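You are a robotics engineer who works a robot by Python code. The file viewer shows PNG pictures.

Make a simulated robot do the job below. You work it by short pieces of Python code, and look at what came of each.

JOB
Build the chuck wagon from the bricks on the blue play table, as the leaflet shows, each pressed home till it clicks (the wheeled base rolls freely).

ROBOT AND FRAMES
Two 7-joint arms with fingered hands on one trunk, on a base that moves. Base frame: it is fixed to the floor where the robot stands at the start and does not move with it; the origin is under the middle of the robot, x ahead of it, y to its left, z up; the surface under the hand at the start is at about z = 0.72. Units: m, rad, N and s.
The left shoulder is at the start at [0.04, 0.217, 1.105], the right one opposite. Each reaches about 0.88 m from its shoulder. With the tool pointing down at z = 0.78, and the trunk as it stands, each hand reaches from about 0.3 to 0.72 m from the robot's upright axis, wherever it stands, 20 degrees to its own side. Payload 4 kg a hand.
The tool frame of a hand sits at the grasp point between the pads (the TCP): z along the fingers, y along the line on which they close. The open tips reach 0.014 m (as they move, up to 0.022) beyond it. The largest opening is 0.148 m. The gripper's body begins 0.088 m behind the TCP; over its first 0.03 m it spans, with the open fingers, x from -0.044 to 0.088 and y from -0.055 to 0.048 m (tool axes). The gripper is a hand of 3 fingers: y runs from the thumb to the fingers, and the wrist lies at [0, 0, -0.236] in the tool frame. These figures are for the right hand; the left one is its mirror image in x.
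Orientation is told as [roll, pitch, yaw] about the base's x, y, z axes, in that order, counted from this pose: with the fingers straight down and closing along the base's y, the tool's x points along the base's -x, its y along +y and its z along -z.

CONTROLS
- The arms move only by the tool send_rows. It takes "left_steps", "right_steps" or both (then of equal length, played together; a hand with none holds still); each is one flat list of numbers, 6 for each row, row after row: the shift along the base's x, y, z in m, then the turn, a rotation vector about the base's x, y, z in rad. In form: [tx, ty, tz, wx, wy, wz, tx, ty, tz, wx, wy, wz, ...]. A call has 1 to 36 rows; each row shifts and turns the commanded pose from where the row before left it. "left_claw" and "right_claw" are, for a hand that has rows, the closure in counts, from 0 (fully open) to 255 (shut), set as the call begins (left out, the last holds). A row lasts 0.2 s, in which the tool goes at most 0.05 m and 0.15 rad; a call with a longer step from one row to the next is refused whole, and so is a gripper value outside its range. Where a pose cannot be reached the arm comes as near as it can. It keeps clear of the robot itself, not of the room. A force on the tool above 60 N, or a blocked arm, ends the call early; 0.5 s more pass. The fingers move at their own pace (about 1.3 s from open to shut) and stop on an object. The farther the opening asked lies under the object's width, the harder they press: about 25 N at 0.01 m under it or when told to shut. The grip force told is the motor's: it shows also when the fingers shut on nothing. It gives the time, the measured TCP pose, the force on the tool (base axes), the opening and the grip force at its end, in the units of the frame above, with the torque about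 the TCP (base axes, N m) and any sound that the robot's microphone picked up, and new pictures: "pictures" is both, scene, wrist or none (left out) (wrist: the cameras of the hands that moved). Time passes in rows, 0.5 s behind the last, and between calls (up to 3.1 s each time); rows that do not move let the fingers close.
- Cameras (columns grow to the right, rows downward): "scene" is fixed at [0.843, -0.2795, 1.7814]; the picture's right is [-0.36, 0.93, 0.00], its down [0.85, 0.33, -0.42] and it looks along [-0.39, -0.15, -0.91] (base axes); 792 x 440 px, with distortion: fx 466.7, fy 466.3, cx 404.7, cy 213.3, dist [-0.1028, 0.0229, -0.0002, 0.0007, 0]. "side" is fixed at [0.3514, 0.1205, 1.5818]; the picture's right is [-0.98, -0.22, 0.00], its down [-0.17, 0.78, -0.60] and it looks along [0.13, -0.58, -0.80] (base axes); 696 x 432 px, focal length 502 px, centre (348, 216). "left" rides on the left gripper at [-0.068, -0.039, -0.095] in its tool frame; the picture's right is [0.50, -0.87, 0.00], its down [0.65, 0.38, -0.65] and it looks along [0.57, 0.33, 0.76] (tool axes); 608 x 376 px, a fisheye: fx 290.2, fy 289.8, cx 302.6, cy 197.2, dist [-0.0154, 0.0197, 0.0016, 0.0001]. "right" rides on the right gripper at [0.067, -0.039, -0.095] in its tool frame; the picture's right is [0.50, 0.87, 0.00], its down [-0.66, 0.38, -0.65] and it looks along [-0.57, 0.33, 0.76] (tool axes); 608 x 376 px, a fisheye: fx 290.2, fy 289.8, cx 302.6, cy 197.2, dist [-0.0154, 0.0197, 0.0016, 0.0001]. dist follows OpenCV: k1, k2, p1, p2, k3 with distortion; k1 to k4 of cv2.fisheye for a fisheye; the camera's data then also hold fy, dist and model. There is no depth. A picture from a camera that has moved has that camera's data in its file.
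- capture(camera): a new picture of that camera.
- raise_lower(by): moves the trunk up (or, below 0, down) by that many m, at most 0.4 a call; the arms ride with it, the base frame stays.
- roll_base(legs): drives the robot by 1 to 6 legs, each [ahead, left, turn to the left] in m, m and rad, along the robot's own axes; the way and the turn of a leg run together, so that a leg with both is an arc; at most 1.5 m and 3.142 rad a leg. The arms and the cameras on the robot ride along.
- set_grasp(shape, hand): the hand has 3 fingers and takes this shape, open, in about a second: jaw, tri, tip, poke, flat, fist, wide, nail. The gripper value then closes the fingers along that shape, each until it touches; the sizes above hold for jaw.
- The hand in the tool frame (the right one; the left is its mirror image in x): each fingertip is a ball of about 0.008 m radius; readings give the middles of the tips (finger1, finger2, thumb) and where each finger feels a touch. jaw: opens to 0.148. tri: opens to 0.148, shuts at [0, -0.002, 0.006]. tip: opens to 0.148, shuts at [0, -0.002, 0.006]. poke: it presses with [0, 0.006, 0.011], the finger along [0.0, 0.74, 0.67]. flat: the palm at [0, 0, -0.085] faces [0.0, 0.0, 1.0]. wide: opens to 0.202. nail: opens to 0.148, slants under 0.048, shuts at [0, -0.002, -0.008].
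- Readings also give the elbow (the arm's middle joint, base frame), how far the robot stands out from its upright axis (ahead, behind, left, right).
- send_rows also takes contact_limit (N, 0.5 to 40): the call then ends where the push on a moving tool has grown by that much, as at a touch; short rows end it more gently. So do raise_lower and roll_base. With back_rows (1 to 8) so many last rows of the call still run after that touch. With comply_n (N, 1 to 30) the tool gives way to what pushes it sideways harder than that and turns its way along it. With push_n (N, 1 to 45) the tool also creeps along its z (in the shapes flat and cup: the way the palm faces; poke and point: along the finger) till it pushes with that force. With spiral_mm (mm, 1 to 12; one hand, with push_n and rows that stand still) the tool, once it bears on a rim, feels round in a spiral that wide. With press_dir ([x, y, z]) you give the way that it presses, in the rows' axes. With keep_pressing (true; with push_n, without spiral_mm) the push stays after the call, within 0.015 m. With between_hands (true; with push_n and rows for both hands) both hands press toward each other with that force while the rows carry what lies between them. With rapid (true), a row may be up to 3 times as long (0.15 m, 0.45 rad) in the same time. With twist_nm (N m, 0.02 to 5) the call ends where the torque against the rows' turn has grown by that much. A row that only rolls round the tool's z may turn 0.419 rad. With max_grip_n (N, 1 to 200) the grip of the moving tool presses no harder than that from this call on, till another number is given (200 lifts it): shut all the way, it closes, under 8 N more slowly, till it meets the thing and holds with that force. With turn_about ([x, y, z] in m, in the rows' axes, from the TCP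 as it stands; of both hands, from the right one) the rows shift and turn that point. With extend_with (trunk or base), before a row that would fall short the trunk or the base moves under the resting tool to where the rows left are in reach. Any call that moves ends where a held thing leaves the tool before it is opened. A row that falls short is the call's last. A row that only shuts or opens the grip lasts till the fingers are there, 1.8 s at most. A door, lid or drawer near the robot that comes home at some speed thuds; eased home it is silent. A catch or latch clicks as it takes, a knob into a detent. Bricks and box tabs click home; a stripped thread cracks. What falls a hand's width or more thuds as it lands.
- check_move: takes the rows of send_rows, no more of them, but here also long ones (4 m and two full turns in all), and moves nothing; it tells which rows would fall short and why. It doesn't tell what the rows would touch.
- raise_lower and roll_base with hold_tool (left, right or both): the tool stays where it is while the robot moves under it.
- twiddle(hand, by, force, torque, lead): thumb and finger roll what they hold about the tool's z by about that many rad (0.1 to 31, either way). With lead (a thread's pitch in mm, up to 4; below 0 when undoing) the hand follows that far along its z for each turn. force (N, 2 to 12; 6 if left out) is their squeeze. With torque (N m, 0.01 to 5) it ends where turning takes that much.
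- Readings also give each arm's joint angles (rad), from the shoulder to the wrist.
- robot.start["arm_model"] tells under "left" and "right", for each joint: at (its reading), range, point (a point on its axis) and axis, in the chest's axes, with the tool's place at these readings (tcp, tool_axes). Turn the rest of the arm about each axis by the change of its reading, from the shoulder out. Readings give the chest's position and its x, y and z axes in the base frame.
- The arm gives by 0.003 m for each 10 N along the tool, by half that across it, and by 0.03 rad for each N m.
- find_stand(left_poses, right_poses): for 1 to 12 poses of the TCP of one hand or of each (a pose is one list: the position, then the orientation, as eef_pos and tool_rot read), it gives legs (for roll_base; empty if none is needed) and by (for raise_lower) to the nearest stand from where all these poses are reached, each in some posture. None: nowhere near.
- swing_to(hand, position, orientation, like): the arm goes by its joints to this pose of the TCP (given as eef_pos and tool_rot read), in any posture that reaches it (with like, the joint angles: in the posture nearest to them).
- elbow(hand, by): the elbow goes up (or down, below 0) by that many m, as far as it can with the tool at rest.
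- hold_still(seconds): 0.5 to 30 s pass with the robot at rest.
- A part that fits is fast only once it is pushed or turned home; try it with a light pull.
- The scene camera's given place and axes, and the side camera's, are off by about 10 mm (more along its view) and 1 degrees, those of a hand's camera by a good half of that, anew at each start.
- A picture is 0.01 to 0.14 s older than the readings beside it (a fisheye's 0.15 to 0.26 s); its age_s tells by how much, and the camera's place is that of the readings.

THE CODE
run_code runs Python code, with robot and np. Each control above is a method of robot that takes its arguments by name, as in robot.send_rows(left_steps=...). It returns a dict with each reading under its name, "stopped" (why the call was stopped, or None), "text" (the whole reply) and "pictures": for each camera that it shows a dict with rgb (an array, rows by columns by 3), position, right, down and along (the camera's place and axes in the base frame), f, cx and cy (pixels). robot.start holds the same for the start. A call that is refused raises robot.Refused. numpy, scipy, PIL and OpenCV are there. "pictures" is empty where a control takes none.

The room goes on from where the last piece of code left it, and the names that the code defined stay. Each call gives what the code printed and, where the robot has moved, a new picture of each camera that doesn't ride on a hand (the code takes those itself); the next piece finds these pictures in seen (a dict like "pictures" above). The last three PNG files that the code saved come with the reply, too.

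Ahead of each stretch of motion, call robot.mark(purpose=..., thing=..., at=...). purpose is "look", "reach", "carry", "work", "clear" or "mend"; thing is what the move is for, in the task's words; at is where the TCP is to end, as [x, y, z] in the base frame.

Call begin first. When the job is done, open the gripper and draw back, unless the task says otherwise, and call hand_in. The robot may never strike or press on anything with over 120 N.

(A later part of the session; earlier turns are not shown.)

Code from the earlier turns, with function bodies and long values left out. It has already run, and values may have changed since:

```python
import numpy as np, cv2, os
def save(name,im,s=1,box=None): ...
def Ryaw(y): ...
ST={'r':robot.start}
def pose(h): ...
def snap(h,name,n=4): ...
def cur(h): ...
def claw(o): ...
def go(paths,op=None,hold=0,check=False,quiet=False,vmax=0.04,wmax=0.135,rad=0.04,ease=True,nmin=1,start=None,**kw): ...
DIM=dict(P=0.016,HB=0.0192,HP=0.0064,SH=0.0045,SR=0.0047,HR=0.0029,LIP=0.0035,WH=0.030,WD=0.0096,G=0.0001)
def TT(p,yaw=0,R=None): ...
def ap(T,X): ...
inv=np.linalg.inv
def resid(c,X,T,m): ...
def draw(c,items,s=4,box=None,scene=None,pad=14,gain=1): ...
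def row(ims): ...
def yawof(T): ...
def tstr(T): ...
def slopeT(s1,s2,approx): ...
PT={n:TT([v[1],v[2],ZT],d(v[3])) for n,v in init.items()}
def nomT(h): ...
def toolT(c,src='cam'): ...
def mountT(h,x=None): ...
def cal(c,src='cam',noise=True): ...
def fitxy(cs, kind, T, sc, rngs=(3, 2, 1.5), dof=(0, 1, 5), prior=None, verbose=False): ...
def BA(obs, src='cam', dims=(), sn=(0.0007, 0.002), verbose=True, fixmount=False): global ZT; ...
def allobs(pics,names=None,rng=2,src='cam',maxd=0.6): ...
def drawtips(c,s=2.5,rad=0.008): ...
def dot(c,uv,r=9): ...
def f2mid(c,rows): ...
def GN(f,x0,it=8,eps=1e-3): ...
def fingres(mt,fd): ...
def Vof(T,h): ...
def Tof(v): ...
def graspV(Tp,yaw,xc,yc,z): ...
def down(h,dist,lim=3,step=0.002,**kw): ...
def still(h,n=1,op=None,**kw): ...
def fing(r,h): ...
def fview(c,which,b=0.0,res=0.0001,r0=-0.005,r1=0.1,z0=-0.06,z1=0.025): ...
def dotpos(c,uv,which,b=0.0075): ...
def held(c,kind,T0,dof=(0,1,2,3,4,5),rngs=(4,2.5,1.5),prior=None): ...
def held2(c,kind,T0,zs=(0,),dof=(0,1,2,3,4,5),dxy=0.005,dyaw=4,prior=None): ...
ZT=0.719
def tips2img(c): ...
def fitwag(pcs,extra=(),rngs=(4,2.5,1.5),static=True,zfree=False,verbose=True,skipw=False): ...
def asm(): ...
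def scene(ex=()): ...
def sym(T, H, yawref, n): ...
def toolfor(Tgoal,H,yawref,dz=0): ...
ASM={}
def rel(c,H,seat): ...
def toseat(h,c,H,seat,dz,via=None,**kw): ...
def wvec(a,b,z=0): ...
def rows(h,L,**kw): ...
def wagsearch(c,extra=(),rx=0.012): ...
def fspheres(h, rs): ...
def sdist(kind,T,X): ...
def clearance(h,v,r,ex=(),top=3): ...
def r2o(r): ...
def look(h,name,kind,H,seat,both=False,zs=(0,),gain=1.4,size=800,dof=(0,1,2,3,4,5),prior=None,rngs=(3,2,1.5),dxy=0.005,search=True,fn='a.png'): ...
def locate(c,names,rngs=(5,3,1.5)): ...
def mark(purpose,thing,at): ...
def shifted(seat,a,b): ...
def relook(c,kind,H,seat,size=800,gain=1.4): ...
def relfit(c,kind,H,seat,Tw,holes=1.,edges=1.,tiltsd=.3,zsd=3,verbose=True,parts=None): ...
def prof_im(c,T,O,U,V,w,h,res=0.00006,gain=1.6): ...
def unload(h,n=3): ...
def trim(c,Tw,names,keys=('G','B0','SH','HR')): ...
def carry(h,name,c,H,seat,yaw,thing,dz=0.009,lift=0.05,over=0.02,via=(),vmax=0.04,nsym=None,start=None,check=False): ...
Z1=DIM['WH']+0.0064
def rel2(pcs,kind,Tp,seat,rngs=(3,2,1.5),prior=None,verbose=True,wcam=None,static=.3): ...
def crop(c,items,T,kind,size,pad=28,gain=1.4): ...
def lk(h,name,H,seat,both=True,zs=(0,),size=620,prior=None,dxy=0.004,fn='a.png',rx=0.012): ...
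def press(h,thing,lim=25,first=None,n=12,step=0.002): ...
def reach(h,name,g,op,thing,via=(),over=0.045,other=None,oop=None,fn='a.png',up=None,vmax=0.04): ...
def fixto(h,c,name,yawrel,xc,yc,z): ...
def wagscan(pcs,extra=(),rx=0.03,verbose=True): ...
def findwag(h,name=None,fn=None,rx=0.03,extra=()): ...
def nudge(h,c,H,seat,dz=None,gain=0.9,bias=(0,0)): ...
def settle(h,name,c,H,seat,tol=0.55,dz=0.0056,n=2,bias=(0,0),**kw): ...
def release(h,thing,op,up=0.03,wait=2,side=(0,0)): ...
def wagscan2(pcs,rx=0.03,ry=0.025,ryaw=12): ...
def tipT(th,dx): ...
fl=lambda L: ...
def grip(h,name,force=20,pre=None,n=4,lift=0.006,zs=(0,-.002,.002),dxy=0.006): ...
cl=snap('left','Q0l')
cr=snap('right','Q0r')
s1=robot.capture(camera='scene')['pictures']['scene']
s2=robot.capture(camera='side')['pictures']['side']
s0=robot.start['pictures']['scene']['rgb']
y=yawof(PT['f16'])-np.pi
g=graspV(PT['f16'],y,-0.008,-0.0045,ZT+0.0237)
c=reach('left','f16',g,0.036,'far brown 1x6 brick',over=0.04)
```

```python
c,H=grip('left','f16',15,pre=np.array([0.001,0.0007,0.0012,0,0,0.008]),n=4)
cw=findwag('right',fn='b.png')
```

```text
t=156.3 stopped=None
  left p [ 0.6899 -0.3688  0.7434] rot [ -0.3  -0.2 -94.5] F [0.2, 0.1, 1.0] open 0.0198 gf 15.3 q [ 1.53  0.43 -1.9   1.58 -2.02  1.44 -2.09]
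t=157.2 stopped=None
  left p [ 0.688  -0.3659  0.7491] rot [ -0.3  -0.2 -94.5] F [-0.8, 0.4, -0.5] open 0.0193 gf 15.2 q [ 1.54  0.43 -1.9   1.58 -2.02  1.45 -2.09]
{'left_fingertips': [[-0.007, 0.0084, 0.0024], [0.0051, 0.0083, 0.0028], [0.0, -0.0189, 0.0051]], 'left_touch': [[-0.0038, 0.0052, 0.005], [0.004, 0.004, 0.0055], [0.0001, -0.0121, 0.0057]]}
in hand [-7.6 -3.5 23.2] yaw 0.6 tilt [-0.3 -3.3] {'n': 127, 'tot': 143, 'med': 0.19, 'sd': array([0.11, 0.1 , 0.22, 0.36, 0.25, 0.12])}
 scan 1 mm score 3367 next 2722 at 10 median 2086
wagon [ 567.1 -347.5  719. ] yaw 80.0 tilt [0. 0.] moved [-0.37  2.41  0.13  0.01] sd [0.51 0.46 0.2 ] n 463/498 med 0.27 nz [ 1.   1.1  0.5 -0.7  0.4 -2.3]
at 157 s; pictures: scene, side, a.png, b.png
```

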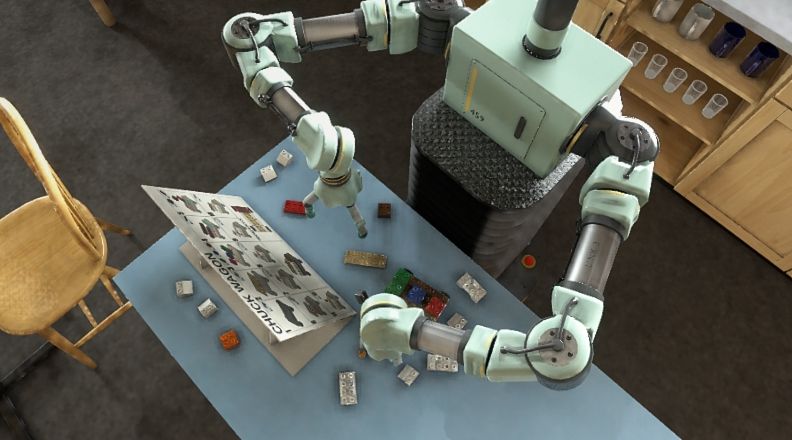

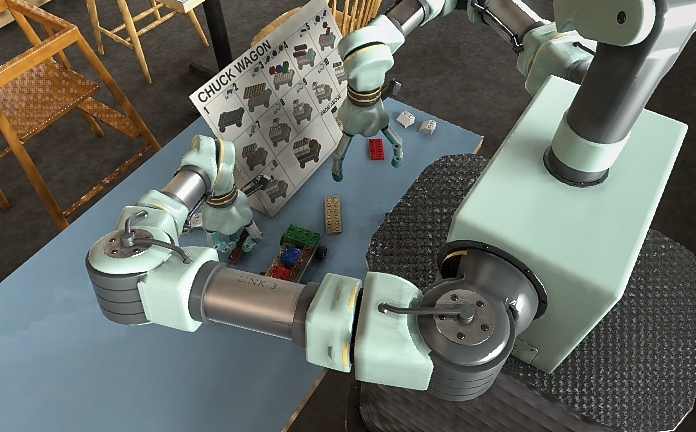

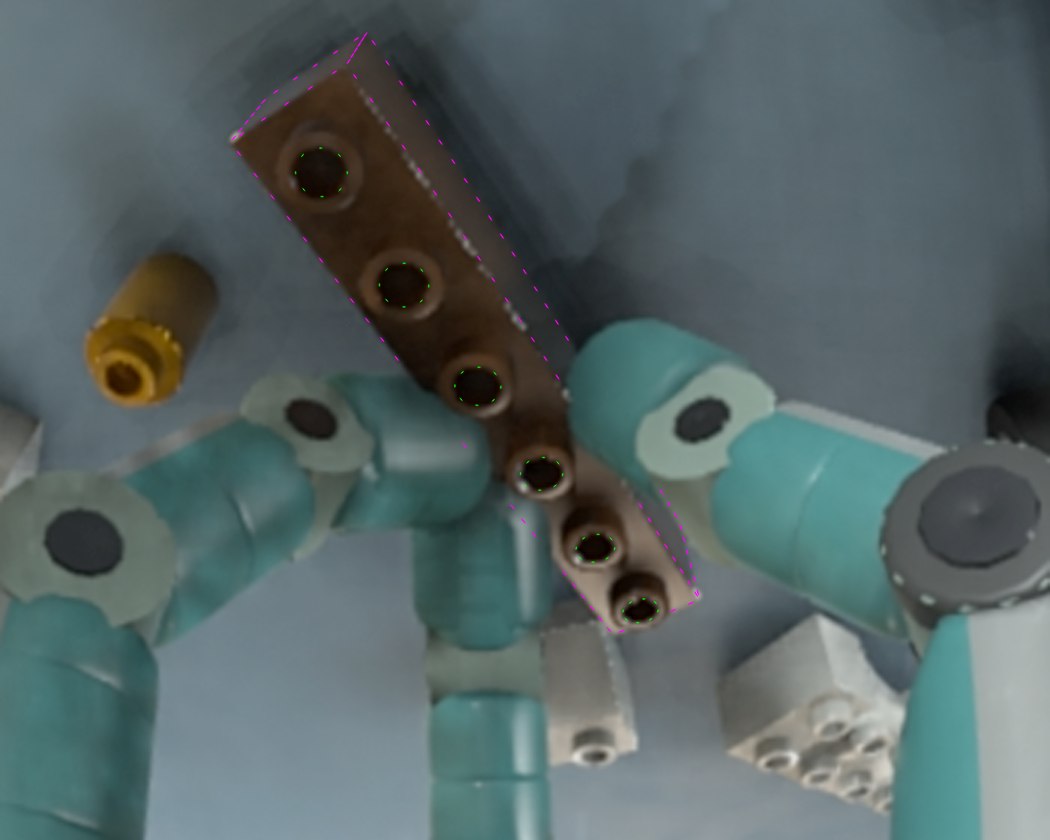

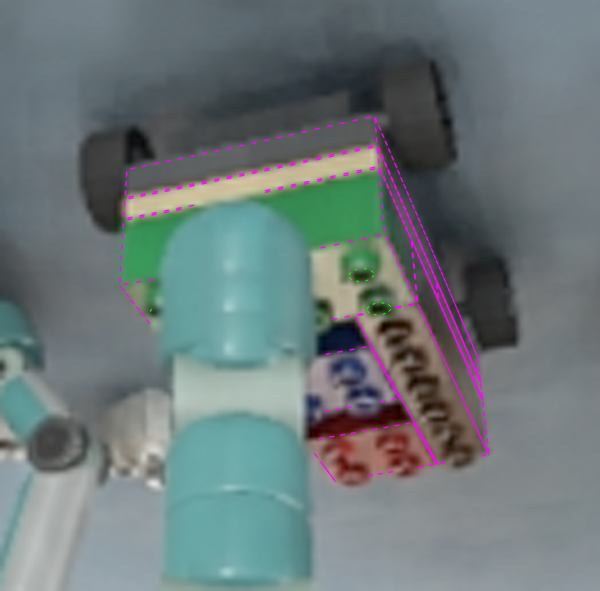

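```python
seat=carry('left','f16',c,H,TT([.016,-.024,Z1]),-100,'far brown 1x6 brick',dz=0.0265,lift=0.06,over=0.008)
c,H=lk('left','f16',H,seat)
```

```text
t=159.0 stopped=None
  left p [ 0.6012 -0.3291  0.8093] rot [ -3.3  -0.4 -99. ] F [-0.5, -0.2, 0.2] open 0.0193 gf 14.4 q [ 1.66  0.55 -1.88  2.   -2.    1.53 -1.94]
   miss mm [ 1.7 -0.   2.8] deg [ 0.42 -0.13 -0.05]
{'left_fingertips': [[-0.007, 0.0084, 0.0024], [0.0061, 0.0085, 0.0026], [0.0, -0.0189, 0.0051]], 'left_touch': [[-0.004, 0.0058, 0.0054], [0.0043, 0.0042, 0.0051], [0.0004, -0.0132, 0.0051]]}
 wagon [ 567.1 -347.6  719. ] yaw 79.9 tilt [0. 0.] moved [-0.2 -0.1]
 OFF [-0.65 -0.49 29.77] yaw 0.39 tilt [0.1 0. ] sd [0.12 0.11 0.22 0.37 0.23 0.11] fit [(137, 142, 0.15), (4, 4, 0.25)]
 in hand [-7.7 -3.6 23.1] yaw 0.8 tilt [-0.3 -3.1]
at 159 s; pictures: scene, side, a.png
```

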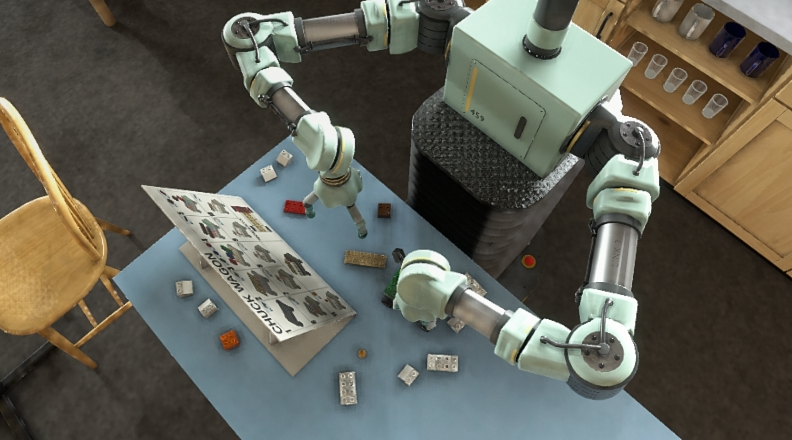

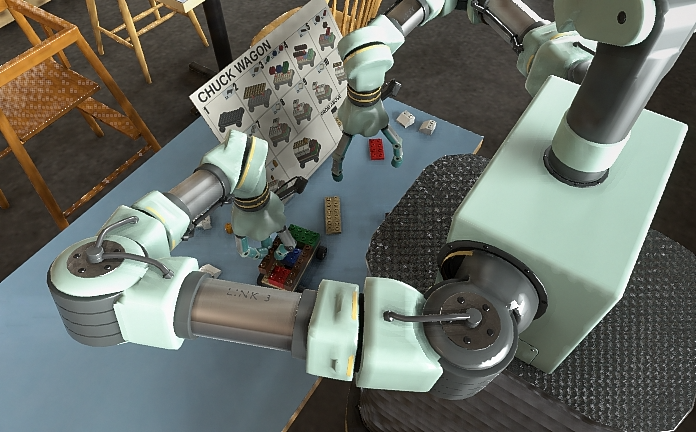

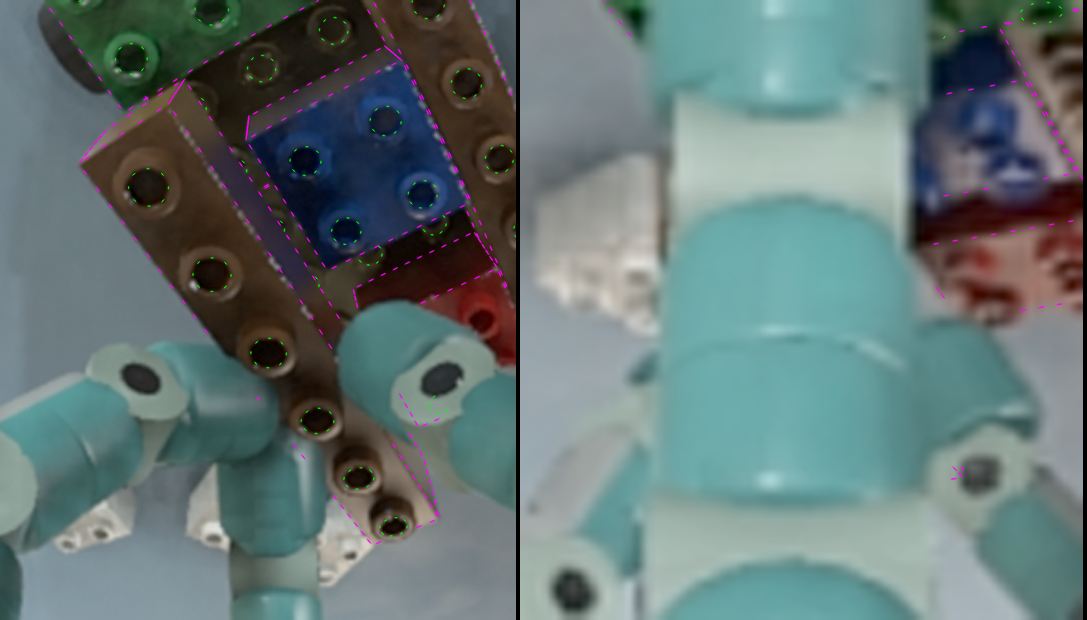

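```python
r=toseat('left',c,H,shifted(seat,0.9,-0.8),0.0065,via=0.015,contact_limit=6)
c,H=lk('left','f16',H,seat,both=False,rx=0.004)
```

```text
t=160.6 stopped=None
  left p [ 0.6032 -0.3285  0.7863] rot [ -3.4  -0.3 -99.5] F [-0.2, -0.3, -0.6] open 0.019 gf 14.5 q [ 1.61  0.54 -1.9   1.98 -2.04  1.5  -1.94]
   miss mm [ 2.7 -0.  -0.2] deg [-0.16  0.07  0.35]
 wagon [ 567. -348.  719.] yaw 79.9 tilt [0. 0.] moved [-0.4  0. ]
 OFF [ 1.23 -0.65  6.01] yaw 0.28 tilt [ 0.2 -0.7] sd [0.14 0.12 0.25 0.51 0.26 0.13] fit [(115, 126, 0.21)]
 in hand [-7.7 -3.7 23.1] yaw 0.4 tilt [-0.3 -2.8]
at 161 s; pictures: scene, side, a.png
```

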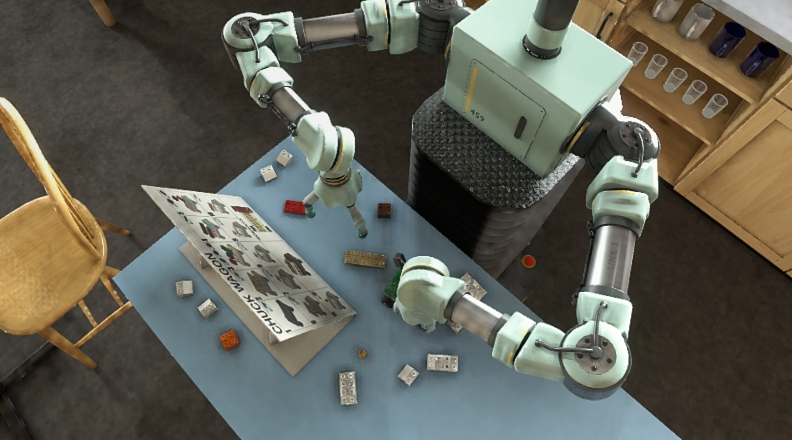

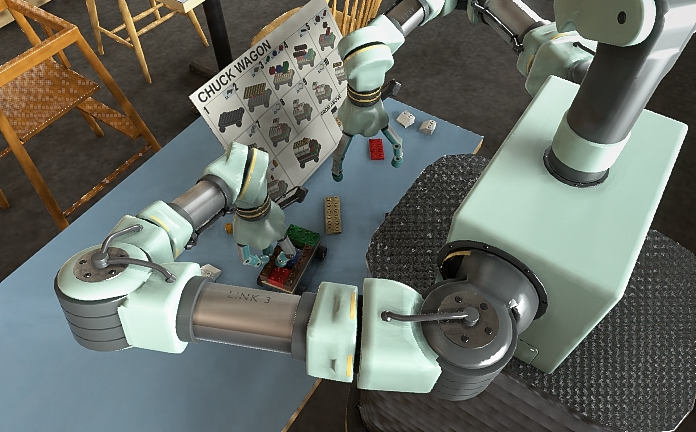

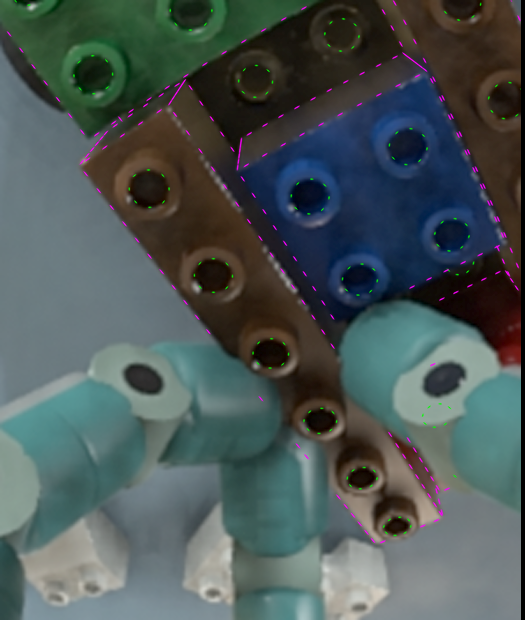

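```python
c,H,ok=settle('left','f16',c,H,seat,tol=0.55,dz=0.0054,n=2,both=False)
print(ok)
if ok:
    r=press('left','far brown 1x6 brick',38)
    c,H=lk('left','f16',H,seat,both=False,zs=(0,-.002,-.004),rx=0.012)
```

```text
t=161.1 stopped=None
  left p [ 0.6023 -0.3287  0.785 ] rot [ -3.4  -0.3 -99.5] F [-0.4, -1.4, -0.7] open 0.019 gf 15.3 q [ 1.61  0.54 -1.9   1.98 -2.04  1.5  -1.94]
 wagon [ 567.  -347.9  719. ] yaw 80.0 tilt [0. 0.] moved [0.1 0. ]
 OFF [-0.09 -0.49  5.55] yaw 0.27 tilt [ 0.2 -0.6] sd [0.16 0.12 0.27 0.49 0.28 0.13] fit [(108, 113, 0.2)]
 in hand [-7.7 -3.6 23.1] yaw 0.4 tilt [-0.3 -2.9]
True
t=164.1 stopped=None heard=click
  left p [ 0.6005 -0.3326  0.775 ] rot [ -3.6  -0.8 -99.6] F [-3.7, 0.2, 32.1] open 0.0204 gf 14.8 q [ 1.59  0.53 -1.9   1.95 -2.05  1.48 -1.94]
  >> ['heard: click']
{'left_fingertips': [[-0.0057, 0.0088, 0.0023], [0.0051, 0.0074, 0.002], [0.0002, -0.0169, 0.0045]], 'left_touch': [None, None, [0.0011, -0.0142, 0.0067]]}
 wagon [ 566.5 -351.   719. ] yaw 80.0 tilt [0. 0.] moved [-3.1 -0. ]
 OFF [-0.47  0.4   0.48] yaw -0.24 tilt [ 0.4 -0.6] sd [0.14 0.13 0.23 0.61 0.26 0.12] fit [(105, 107, 0.21)]
 in hand [-8.2 -4.1 17.7] yaw 0.8 tilt [-0.5 -3. ]
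at 164 s; pictures: scene, side, a.png
```

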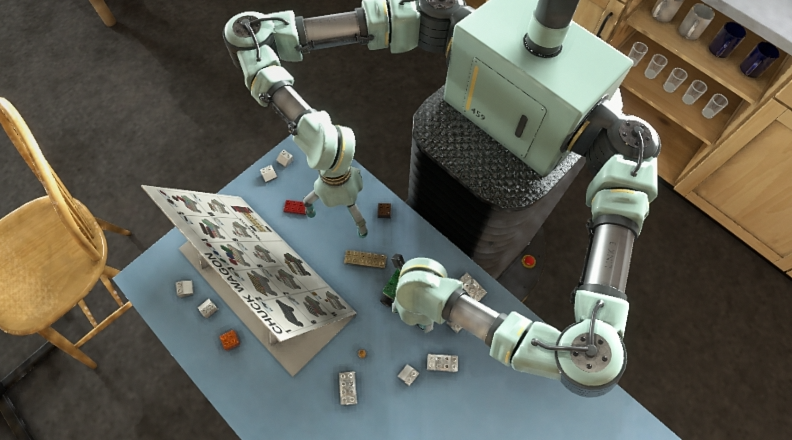

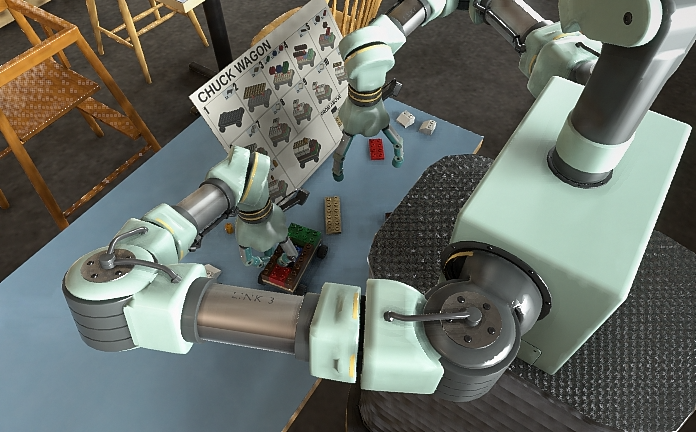

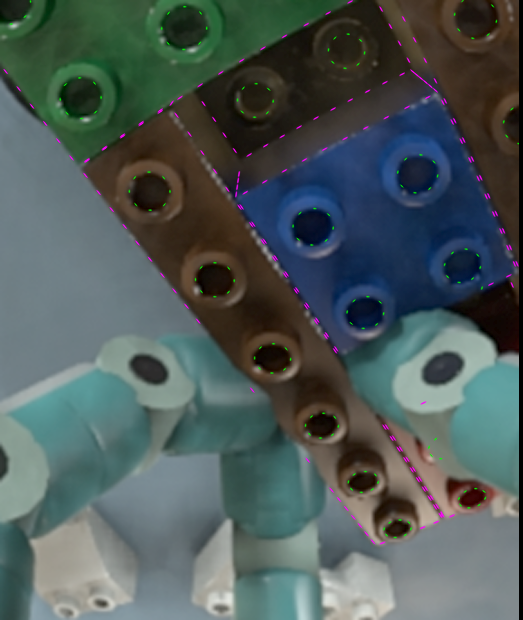

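```python
ASM['f16']=seat.copy()
r=unload('left')
mark('clear','far brown 1x6 brick',pose('left')[0]+[0,0,0.03])
r=rows('left',[wvec(0,-1.2,0.8),wvec(0,-2,0.8),wvec(0,-1.8,5),wvec(0,0,12),wvec(0,0,12)],left_claw=claw(0.046));fing(r,'left')
cw=findwag('left',fn='a.png')
print(robot.check_move.__doc__)
```

```text
t=165.5 stopped=None
  left p [ 0.6017 -0.3287  0.7752] rot [ -3.7  -0.4 -99.5] F [-1.0, 0.0, 3.2] open 0.0195 gf 15.1 q [ 1.6   0.53 -1.91  1.96 -2.05  1.49 -1.93]
t=167.0 stopped=None
  left p [ 0.6078 -0.3317  0.8054] rot [ -3.4  -0.5 -99.5] F [0.1, 0.2, -0.3] open 0.0468 gf 0.1 q [ 1.66  0.54 -1.88  1.97 -2.    1.52 -1.97]
{'left_fingertips': [[-0.0265, 0.0147, 0.0063], [0.0258, 0.0158, 0.0067], [-0.0001, -0.0303, 0.0063]]}
 scan 3 mm score 1387 next 1107 at -13 median 861
wagon [ 568.9 -347.6  719. ] yaw 78.1 tilt [0. 0.] moved [ 0.17  1.29  0.08 -0.03] sd [0.24 0.31 0.09] n 379/422 med 0.28 nz [ 0.3 -1.6  0.3  0.5 -1.  -1.4]
None
at 167 s; pictures: scene, side, a.png
```

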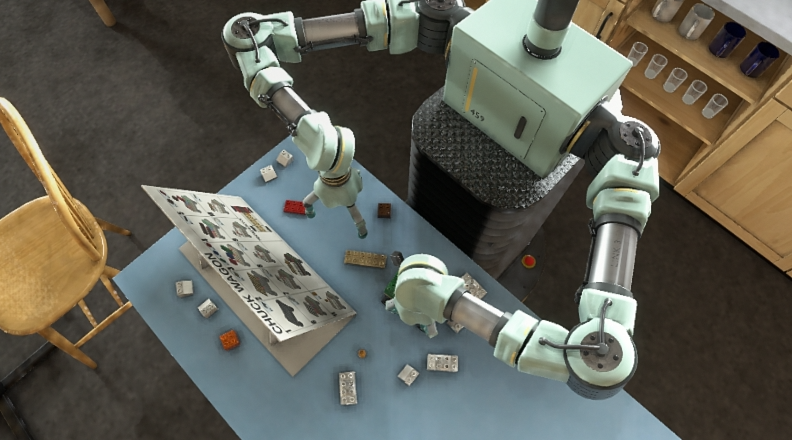

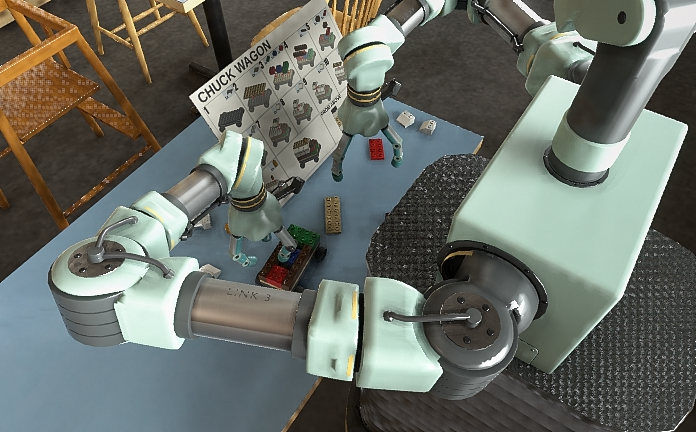

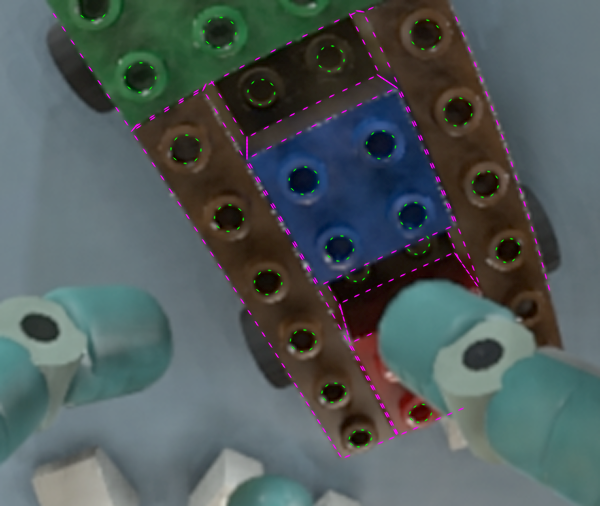

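```python
def holdpose(x,y,ztop,yaw,r=0.062):
    p=ap(PT['wagon'],np.array([x,y,ztop]));p=np.ravel(p);R=Ryaw(yaw);q=p+[0,0,0.0075]-R@[0,-r,0.0065]
    return np.r_[q,yaw,0,0]
wy=yawof(PT['wagon'])
hp=holdpose(0.038,0,Z1+.0235,wy-np.pi/2);print(hp)
g=graspV(PT['rplate'],yawof(PT['rplate'])-np.pi/2,0,0.009,0.7375)
go({'right':[g+[0,0,.045,0,0,0],g],'left':[cur('left')+[0,0.01,.02,0.2,0,0],hp+[0,0,.03,0,0,0],hp+[0,0,.012,0,0,0]]},check=True)
c=reach('right','rplate',g,0.056,'red 2x4 plate',other={'left':[cur('left')+[0,0.01,.02,0.2,0,0],hp+[0,0,.03,0,0,0],hp+[0,0,.012,0,0,0]]},oop={'left':0.11})
print(fixto('right',c,'rplate',-np.pi/2,0,0.009,0.7345))
cw=findwag('left',fn='b.png');print(ST['r']['left_fingertips'])
```

```text
[ 0.58948777 -0.24976235  0.7946     -0.20782014  0.          0.        ]
13 rows: every row is in reach
left fingertips at the last pose, as now bent (base frame): [[0.617, -0.239, 0.801], [0.567, -0.227, 0.801], [0.582, -0.279, 0.801]]
right fingertips at the last pose, as now bent (base frame): [[0.402, -0.696, 0.732], [0.515, -0.664, 0.731], [0.486, -0.778, 0.732]]
clear [(59.1, 'sc', 'th'), (80.8, 'sd', 'th'), (123.6, 'p26', 'f2')] [(8.6, 'rplate', 'th')]
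t=170.8 stopped=None
  right p [ 0.468  -0.7123  0.7387] rot [-0.1  0.2 15.9] F [0.6, 0.3, -0.7] open 0.0545 gf 0.0 q [ 1.38  0.96 -1.73  1.93 -2.26  1.57  1.45]
  left p [ 0.5879 -0.25    0.807 ] rot [  0.3   0.3 -12. ] F [0.5, -0.2, -0.2] open 0.1096 gf 0.1 q [ 1.54  0.79 -1.74  2.24 -2.24  1.73 -0.47]
   miss mm [0.8 1.6 1.2] deg [ 0.18 -0.1   0.15]
   miss mm [-1.6 -0.2  0.4] deg [-0.13  0.4   0.21]
nz [ 1.9 -1.1  0.   0.6 -0.4  0.1]
rplate moved [ 0. -0.] -0.1 151 159 0.21 | in tool [-0.8  9.1 19.2] yaw 90.2 tilt [ 0.2 -0.1]
[ 0.00062444  0.00027156 -0.00371102  0.          0.         -0.0037784 ]
 scan -1 mm score 2548 next 1627 at -17 median 1377
wagon [ 568.3 -348.1  719. ] yaw 78.0 tilt [0. 0.] moved [-0.05  0.92 -0.05 -0.02] sd [0.22 0.31 0.11] n 488/529 med 0.21 nz [ 0.7  0.3 -0.6 -0.5 -0.4 -0.6]
[[-0.0551, 0.0313, 0.0056], [0.0542, 0.0319, 0.0055], [-0.0002, -0.063, 0.0061]]
at 171 s; pictures: scene, side, a.png, b.png
```

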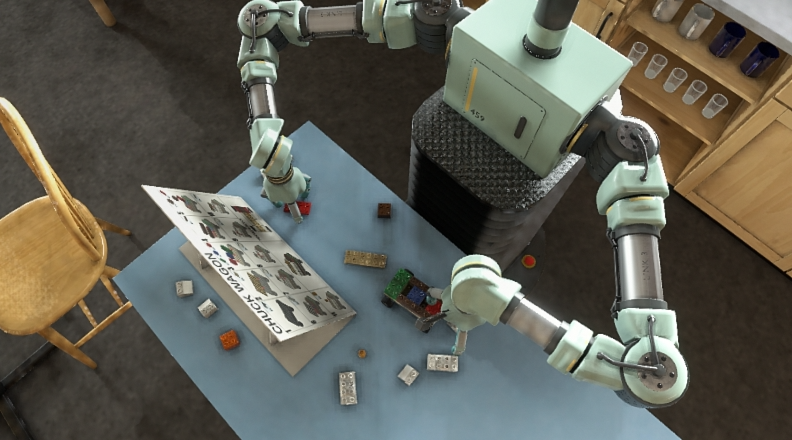

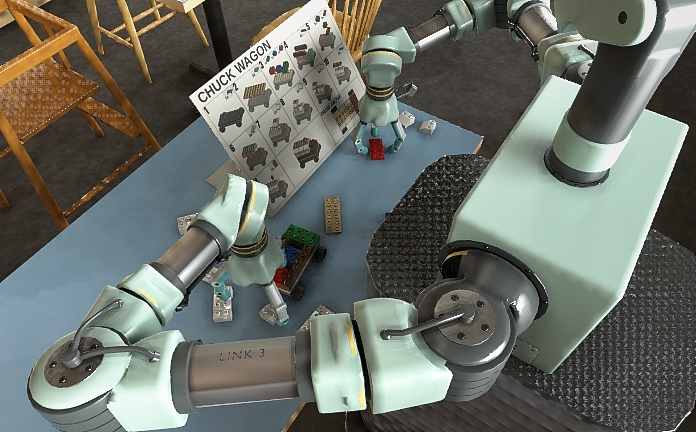

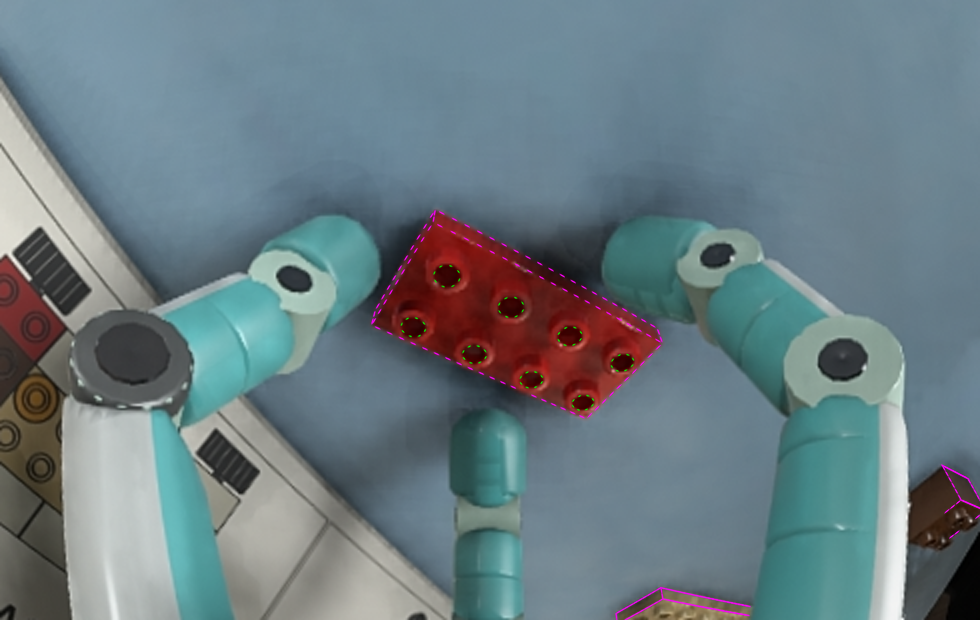

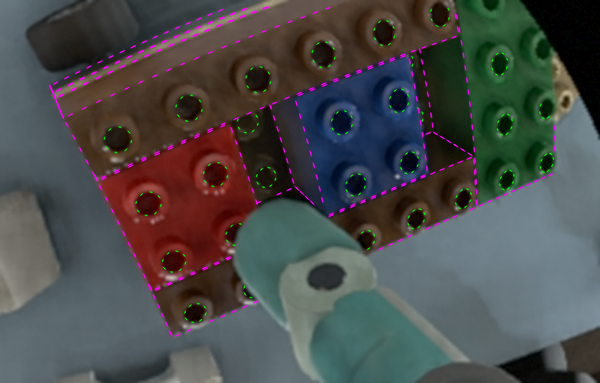

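```python
r=rows('right',[[0.0006,0.0003,-0.003],[0,0,-0.0015],[0,0,-0.001]],contact_limit=2.5)
c,H=grip('right','rplate',15,n=4,lift=0.008)
```

```text
t=172.1 stopped=stopped in row 3 (right hand): the force on the tool changed by as much as was asked; the commanded pose now lies on the row's line, as far along as the tool got
  right p [ 0.4697 -0.7117  0.7359] rot [-0.1  0.2 15.9] F [-1.0, -0.5, 1.5] open 0.0555 gf 0.0 q [ 1.37  0.95 -1.72  1.92 -2.26  1.57  1.46]
t=173.9 stopped=None
  right p [ 0.4685 -0.7111  0.7359] rot [-0.1  0.2 15.9] F [0.4, -1.0, 3.6] open 0.0298 gf 4.8 q [ 1.37  0.96 -1.72  1.92 -2.26  1.57  1.46]
t=174.7 stopped=None
  right p [ 0.4682 -0.7115  0.7429] rot [-0.1  0.2 15.9] F [0.1, -0.7, 0.4] open 0.0273 gf 9.0 q [ 1.38  0.96 -1.72  1.93 -2.26  1.59  1.45]
{'right_fingertips': [[0.0183, 0.0084, 0.0045], [-0.0193, 0.009, 0.0048], [-0.0011, -0.0146, 0.0032]], 'right_touch': [[0.0157, 0.0112, 0.0134], [-0.0174, 0.0123, 0.0141], None]}
in hand [-0.9 16.3 18.2] yaw 90.7 tilt [-0.5 -5.5] {'n': 92, 'tot': 95, 'med': 0.25, 'sd': array([0.27, 0.27, 0.43, 0.45, 0.43, 0.24])}
at 175 s; pictures: scene, side, a.png
```

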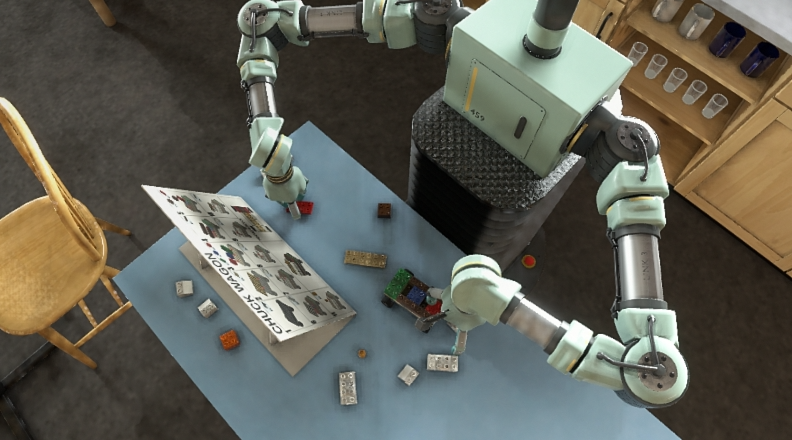

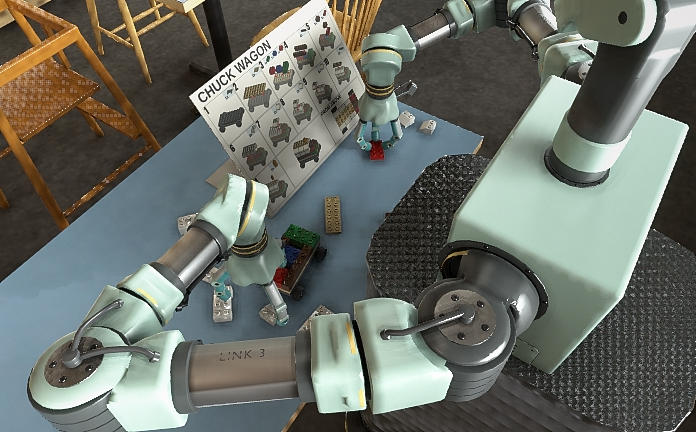

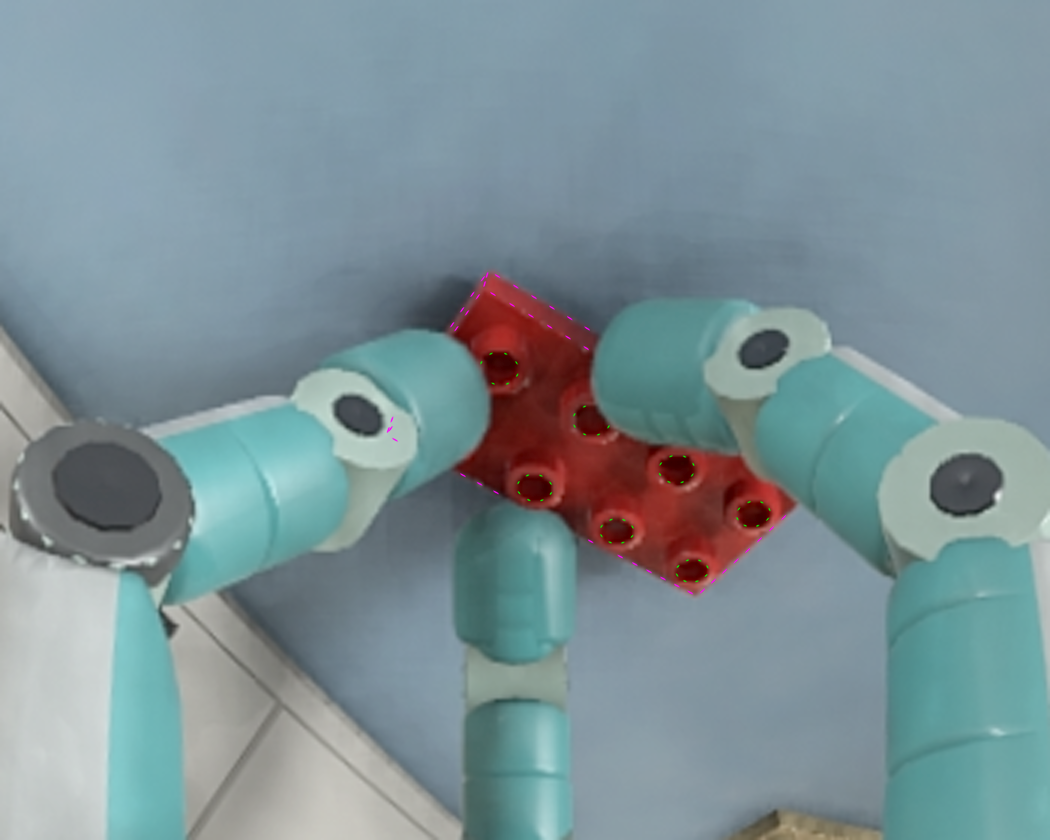

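```python
c=snap('right','rp_g2');H2,inf,cc=held2(c,'p24',H,(0,),dxy=0.003);print(tstr(H2),inf)
r=ST['r'];fing(r,'right');print(r['right_gripper_force'],r.get('right_opening'),[k for k in r if k.startswith('right')])
print(tstr(cal(c)['tool']@H2))
s1=robot.capture(camera='side')['pictures']['side']
save('a.png',row([draw(cc,[('p24',H2)],3,(180,90,440,280),gain=1.3),cv2.resize(s1['rgb'][110:180,340:420],None,fx=8,fy=8,interpolation=cv2.INTER_CUBIC)]))
```

```text
[-1.  16.3 18.2] yaw 90.7 tilt [-0.4 -5.6] {'n': 92, 'tot': 96, 'med': 0.26, 'sd': array([0.21, 0.29, 0.45, 0.44, 0.44, 0.25])}
{'right_fingertips': [[0.0183, 0.0084, 0.0045], [-0.0193, 0.009, 0.0048], [-0.0011, -0.0146, 0.0032]], 'right_touch': [[0.0157, 0.0112, 0.0134], [-0.0174, 0.0123, 0.0141], None]}
9.0 0.0273 ['right_eef_pos', 'right_tool_rot', 'right_wrist_force', 'right_ft_torque', 'right_opening', 'right_gripper_force', 'right_shape', 'right_fingertips', 'right_touch', 'right_joint angles', 'right_elbow', "right joints allow a turn about the tool's z of"]
[ 465.  -696.1  724.9] yaw 105.2 tilt [ 2.1 -5.2]
at 175 s; pictures: a.png
```

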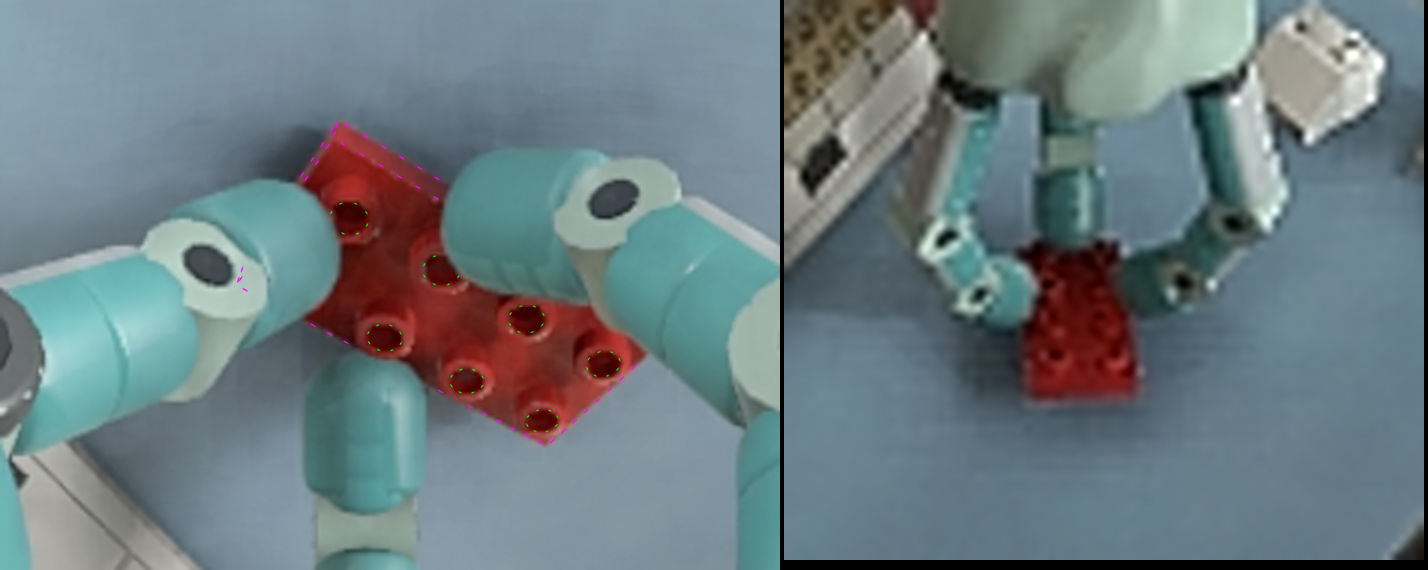

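```python
def tipw(c,k=2):
    h=c['hand'];return np.ravel(ap(inv(PT['wagon'])@cal(c)['tool'],c['tips'][k]))*1e3
t=tipw(cw);print(t,(Z1+.0235)*1e3)
mark('work','steady the wagon',pose('left')[0]-[0,0,0.012])
r=rows('left',[wvec(38-t[0],0-t[1],-7)]+[[0,0,0]]*3,push_n=10,press_dir=[0,0,-1],keep_pressing=True);fing(r,'left')
cw=findwag('left',fn='b.png',rx=0.008);print(tipw(cw))
c=snap('right','rp_g3');H,inf,cc=held2(c,'p24',H2,(0,),dxy=0.003);print(tstr(H),inf);fing(r,'right');print(r['right_gripper_force'])
```

```text
[37.17882476  2.35205756 81.72206081] 61.6
t=175.9 stopped=None
  left p [ 0.5909 -0.249   0.7911] rot [ -0.5   0.1 -12. ] F [0.8, -0.3, 8.3] open 0.1097 gf 0.0 q [ 1.5   0.79 -1.75  2.22 -2.27  1.69 -0.47]
{'left_fingertips': [[-0.0551, 0.0313, 0.0056], [0.0542, 0.0319, 0.0055], [-0.0004, -0.0635, 0.0055]], 'left_touch': [None, None, [0.0003, -0.0632, 0.0103]]}
 scan -1 mm score 2696 next 1747 at -7 median 1773
wagon [ 568.2 -349.2  719. ] yaw 78.1 tilt [0. 0.] moved [-0.58  1.36  0.03  0.04] sd [0.22 0.29 0.11] n 450/491 med 0.25 nz [ 1.  -0.1 -1.2 -4.5 -0.2 -1.5]
[38.0541424  -0.66221905 67.10816472]
[-1.1 16.7 18.9] yaw 91.0 tilt [-0.5 -1.9] {'n': 82, 'tot': 93, 'med': 0.24, 'sd': array([0.19, 0.3 , 0.47, 0.41, 0.48, 0.24])}
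{'right_fingertips': [[0.0194, 0.0068, 0.0048], [-0.0205, 0.0071, 0.0046], [0.0008, -0.0105, 0.0016]], 'right_touch': [[0.0148, 0.0097, 0.0141], [-0.0159, 0.0097, 0.0135], [0.0001, -0.011, 0.0113]]}
14.6
at 176 s; pictures: scene, side, b.png
```

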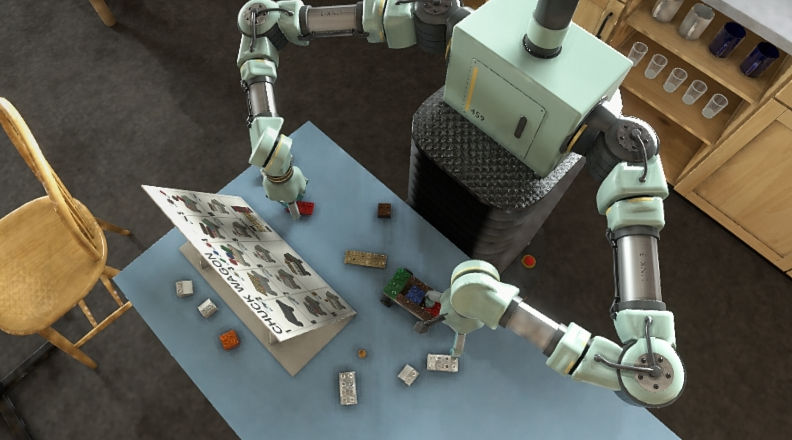

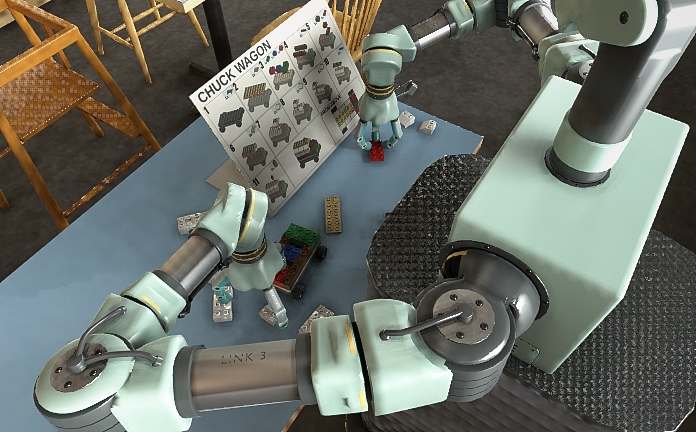

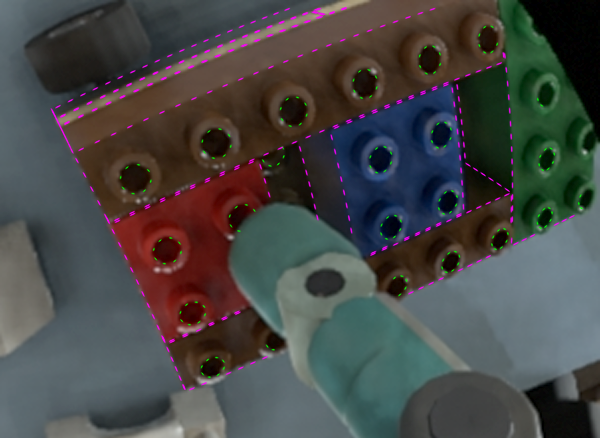

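```python
seat=carry('right','rplate',c,H,TT([-.048,0,Z1+.0192],np.pi/2),78,'red 2x4 plate',dz=0.0085,lift=0.05,over=0.018)
c,H=lk('right','rplate',H,seat,rx=0.005);r=ST['r'];print(r['left_wrist_force'],r['right_gripper_force'])
```

```text
t=179.7 stopped=None
  right p [ 0.572  -0.4006  0.8034] rot [-1.9 -0.5 79.1] F [0.4, 0.4, 0.2] open 0.0257 gf 14.9 q [ 1.53  0.15 -1.75  1.8  -2.19  1.67  0.98]
   miss mm [-1.8 -0.2 -0.8] deg [-0.   -0.03  0.01]
{'right_fingertips': [[0.0194, 0.0068, 0.0048], [-0.0205, 0.0071, 0.0046], [0.0008, -0.0105, 0.0016]], 'right_touch': [[0.014, 0.0096, 0.014], [-0.0165, 0.0101, 0.0143], [0.0002, -0.0115, 0.0108]]}
 wagon [ 568.6 -347.6  719. ] yaw 78.0 tilt [0. 0.] moved [ 1.6 -0.1]
 OFF [-1.64  2.62  6.21] yaw -0.36 tilt [-0.9  0.9] sd [0.14 0.14 0.22 0.55 0.35 0.24] fit [(79, 94, 0.22), (6, 20, 0.06)]
 in hand [-1.2 16.7 19.1] yaw 91.4 tilt [ 0.4 -0.9]
[-0.6, 0.1, 9.7] 14.9
at 180 s; pictures: scene, side, a.png
```

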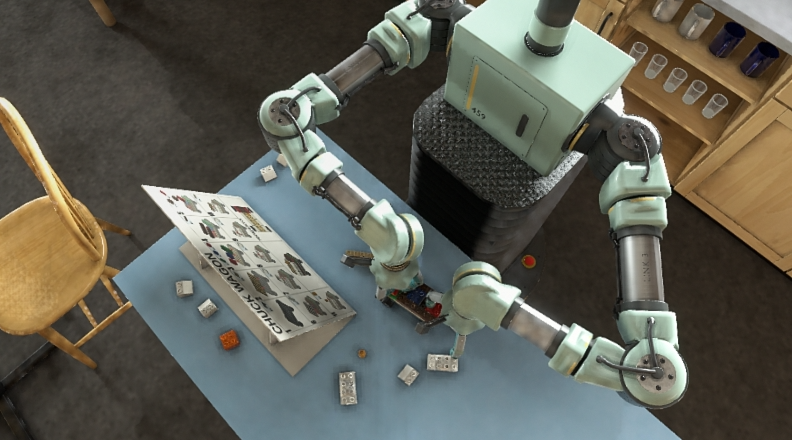

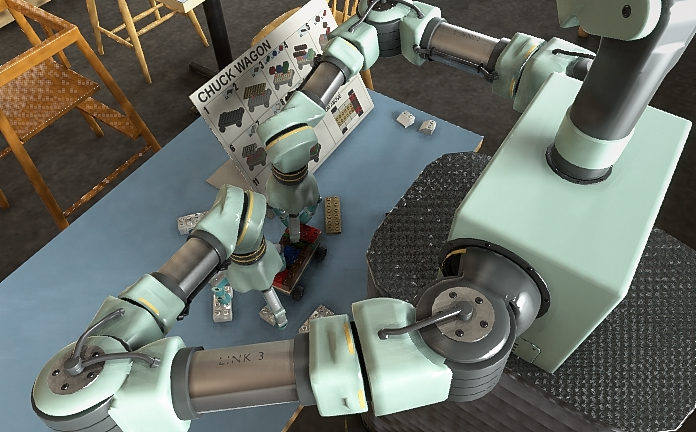

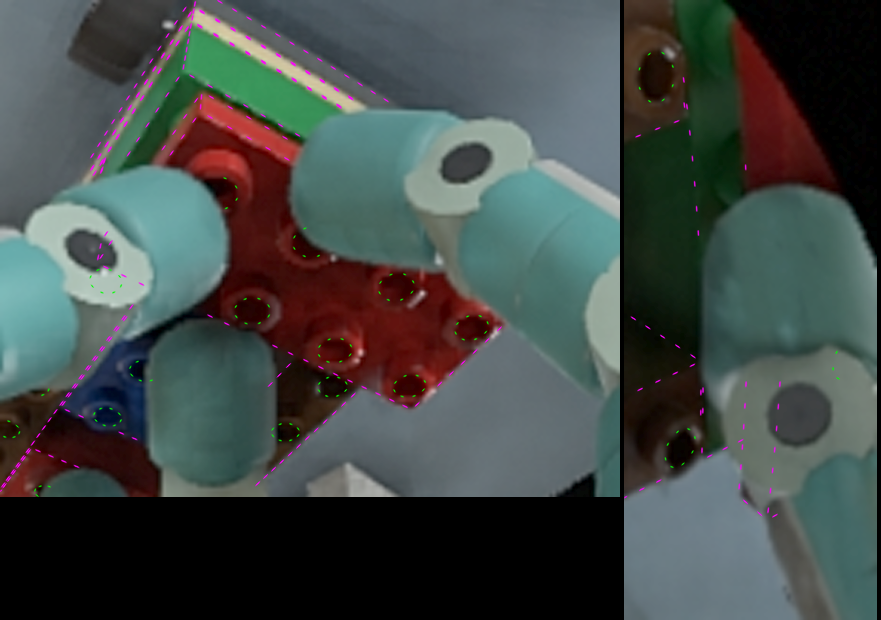

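```python
c,H,ok=settle('right','rplate',c,H,seat,tol=0.55,dz=0.0058,n=2);print(ok)
```

```text
t=180.2 stopped=None
  right p [ 0.5762 -0.4001  0.8006] rot [-0.9  0.2 78.9] F [0.3, -0.2, -0.3] open 0.0257 gf 15.1 q [ 1.53  0.13 -1.75  1.76 -2.17  1.67  0.95]
 wagon [ 568.8 -347.6  719. ] yaw 78.0 tilt [0. 0.] moved [ 0.1 -0.2]
 OFF [-1.97  1.04  6.12] yaw -0.29 tilt [-0.4  0.5] sd [0.17 0.2  0.31 0.6  0.47 0.29] fit [(73, 93, 0.2), (6, 18, 0.27)]
 in hand [-1.  16.5 18.9] yaw 91.4 tilt [ 0.2 -0.8]
t=180.8 stopped=None
  right p [ 0.5775 -0.3976  0.8026] rot [-0.9  0.2 79. ] F [0.7, -0.4, -1.5] open 0.0257 gf 14.9 q [ 1.53  0.13 -1.75  1.76 -2.17  1.67  0.95]
 wagon [ 568.8 -346.9  719. ] yaw 78.0 tilt [0. 0.] moved [0.6 0.2]
 OFF [-0.56 -0.94  5.24] yaw -0.36 tilt [-0.3  0.1] sd [0.15 0.15 0.23 0.59 0.36 0.24] fit [(74, 94, 0.23), (5, 22, 0.17)]
 in hand [-1.2 16.6 19. ] yaw 91.4 tilt [ 0.4 -0.8]
False
at 181 s; pictures: scene, side, a.png
```

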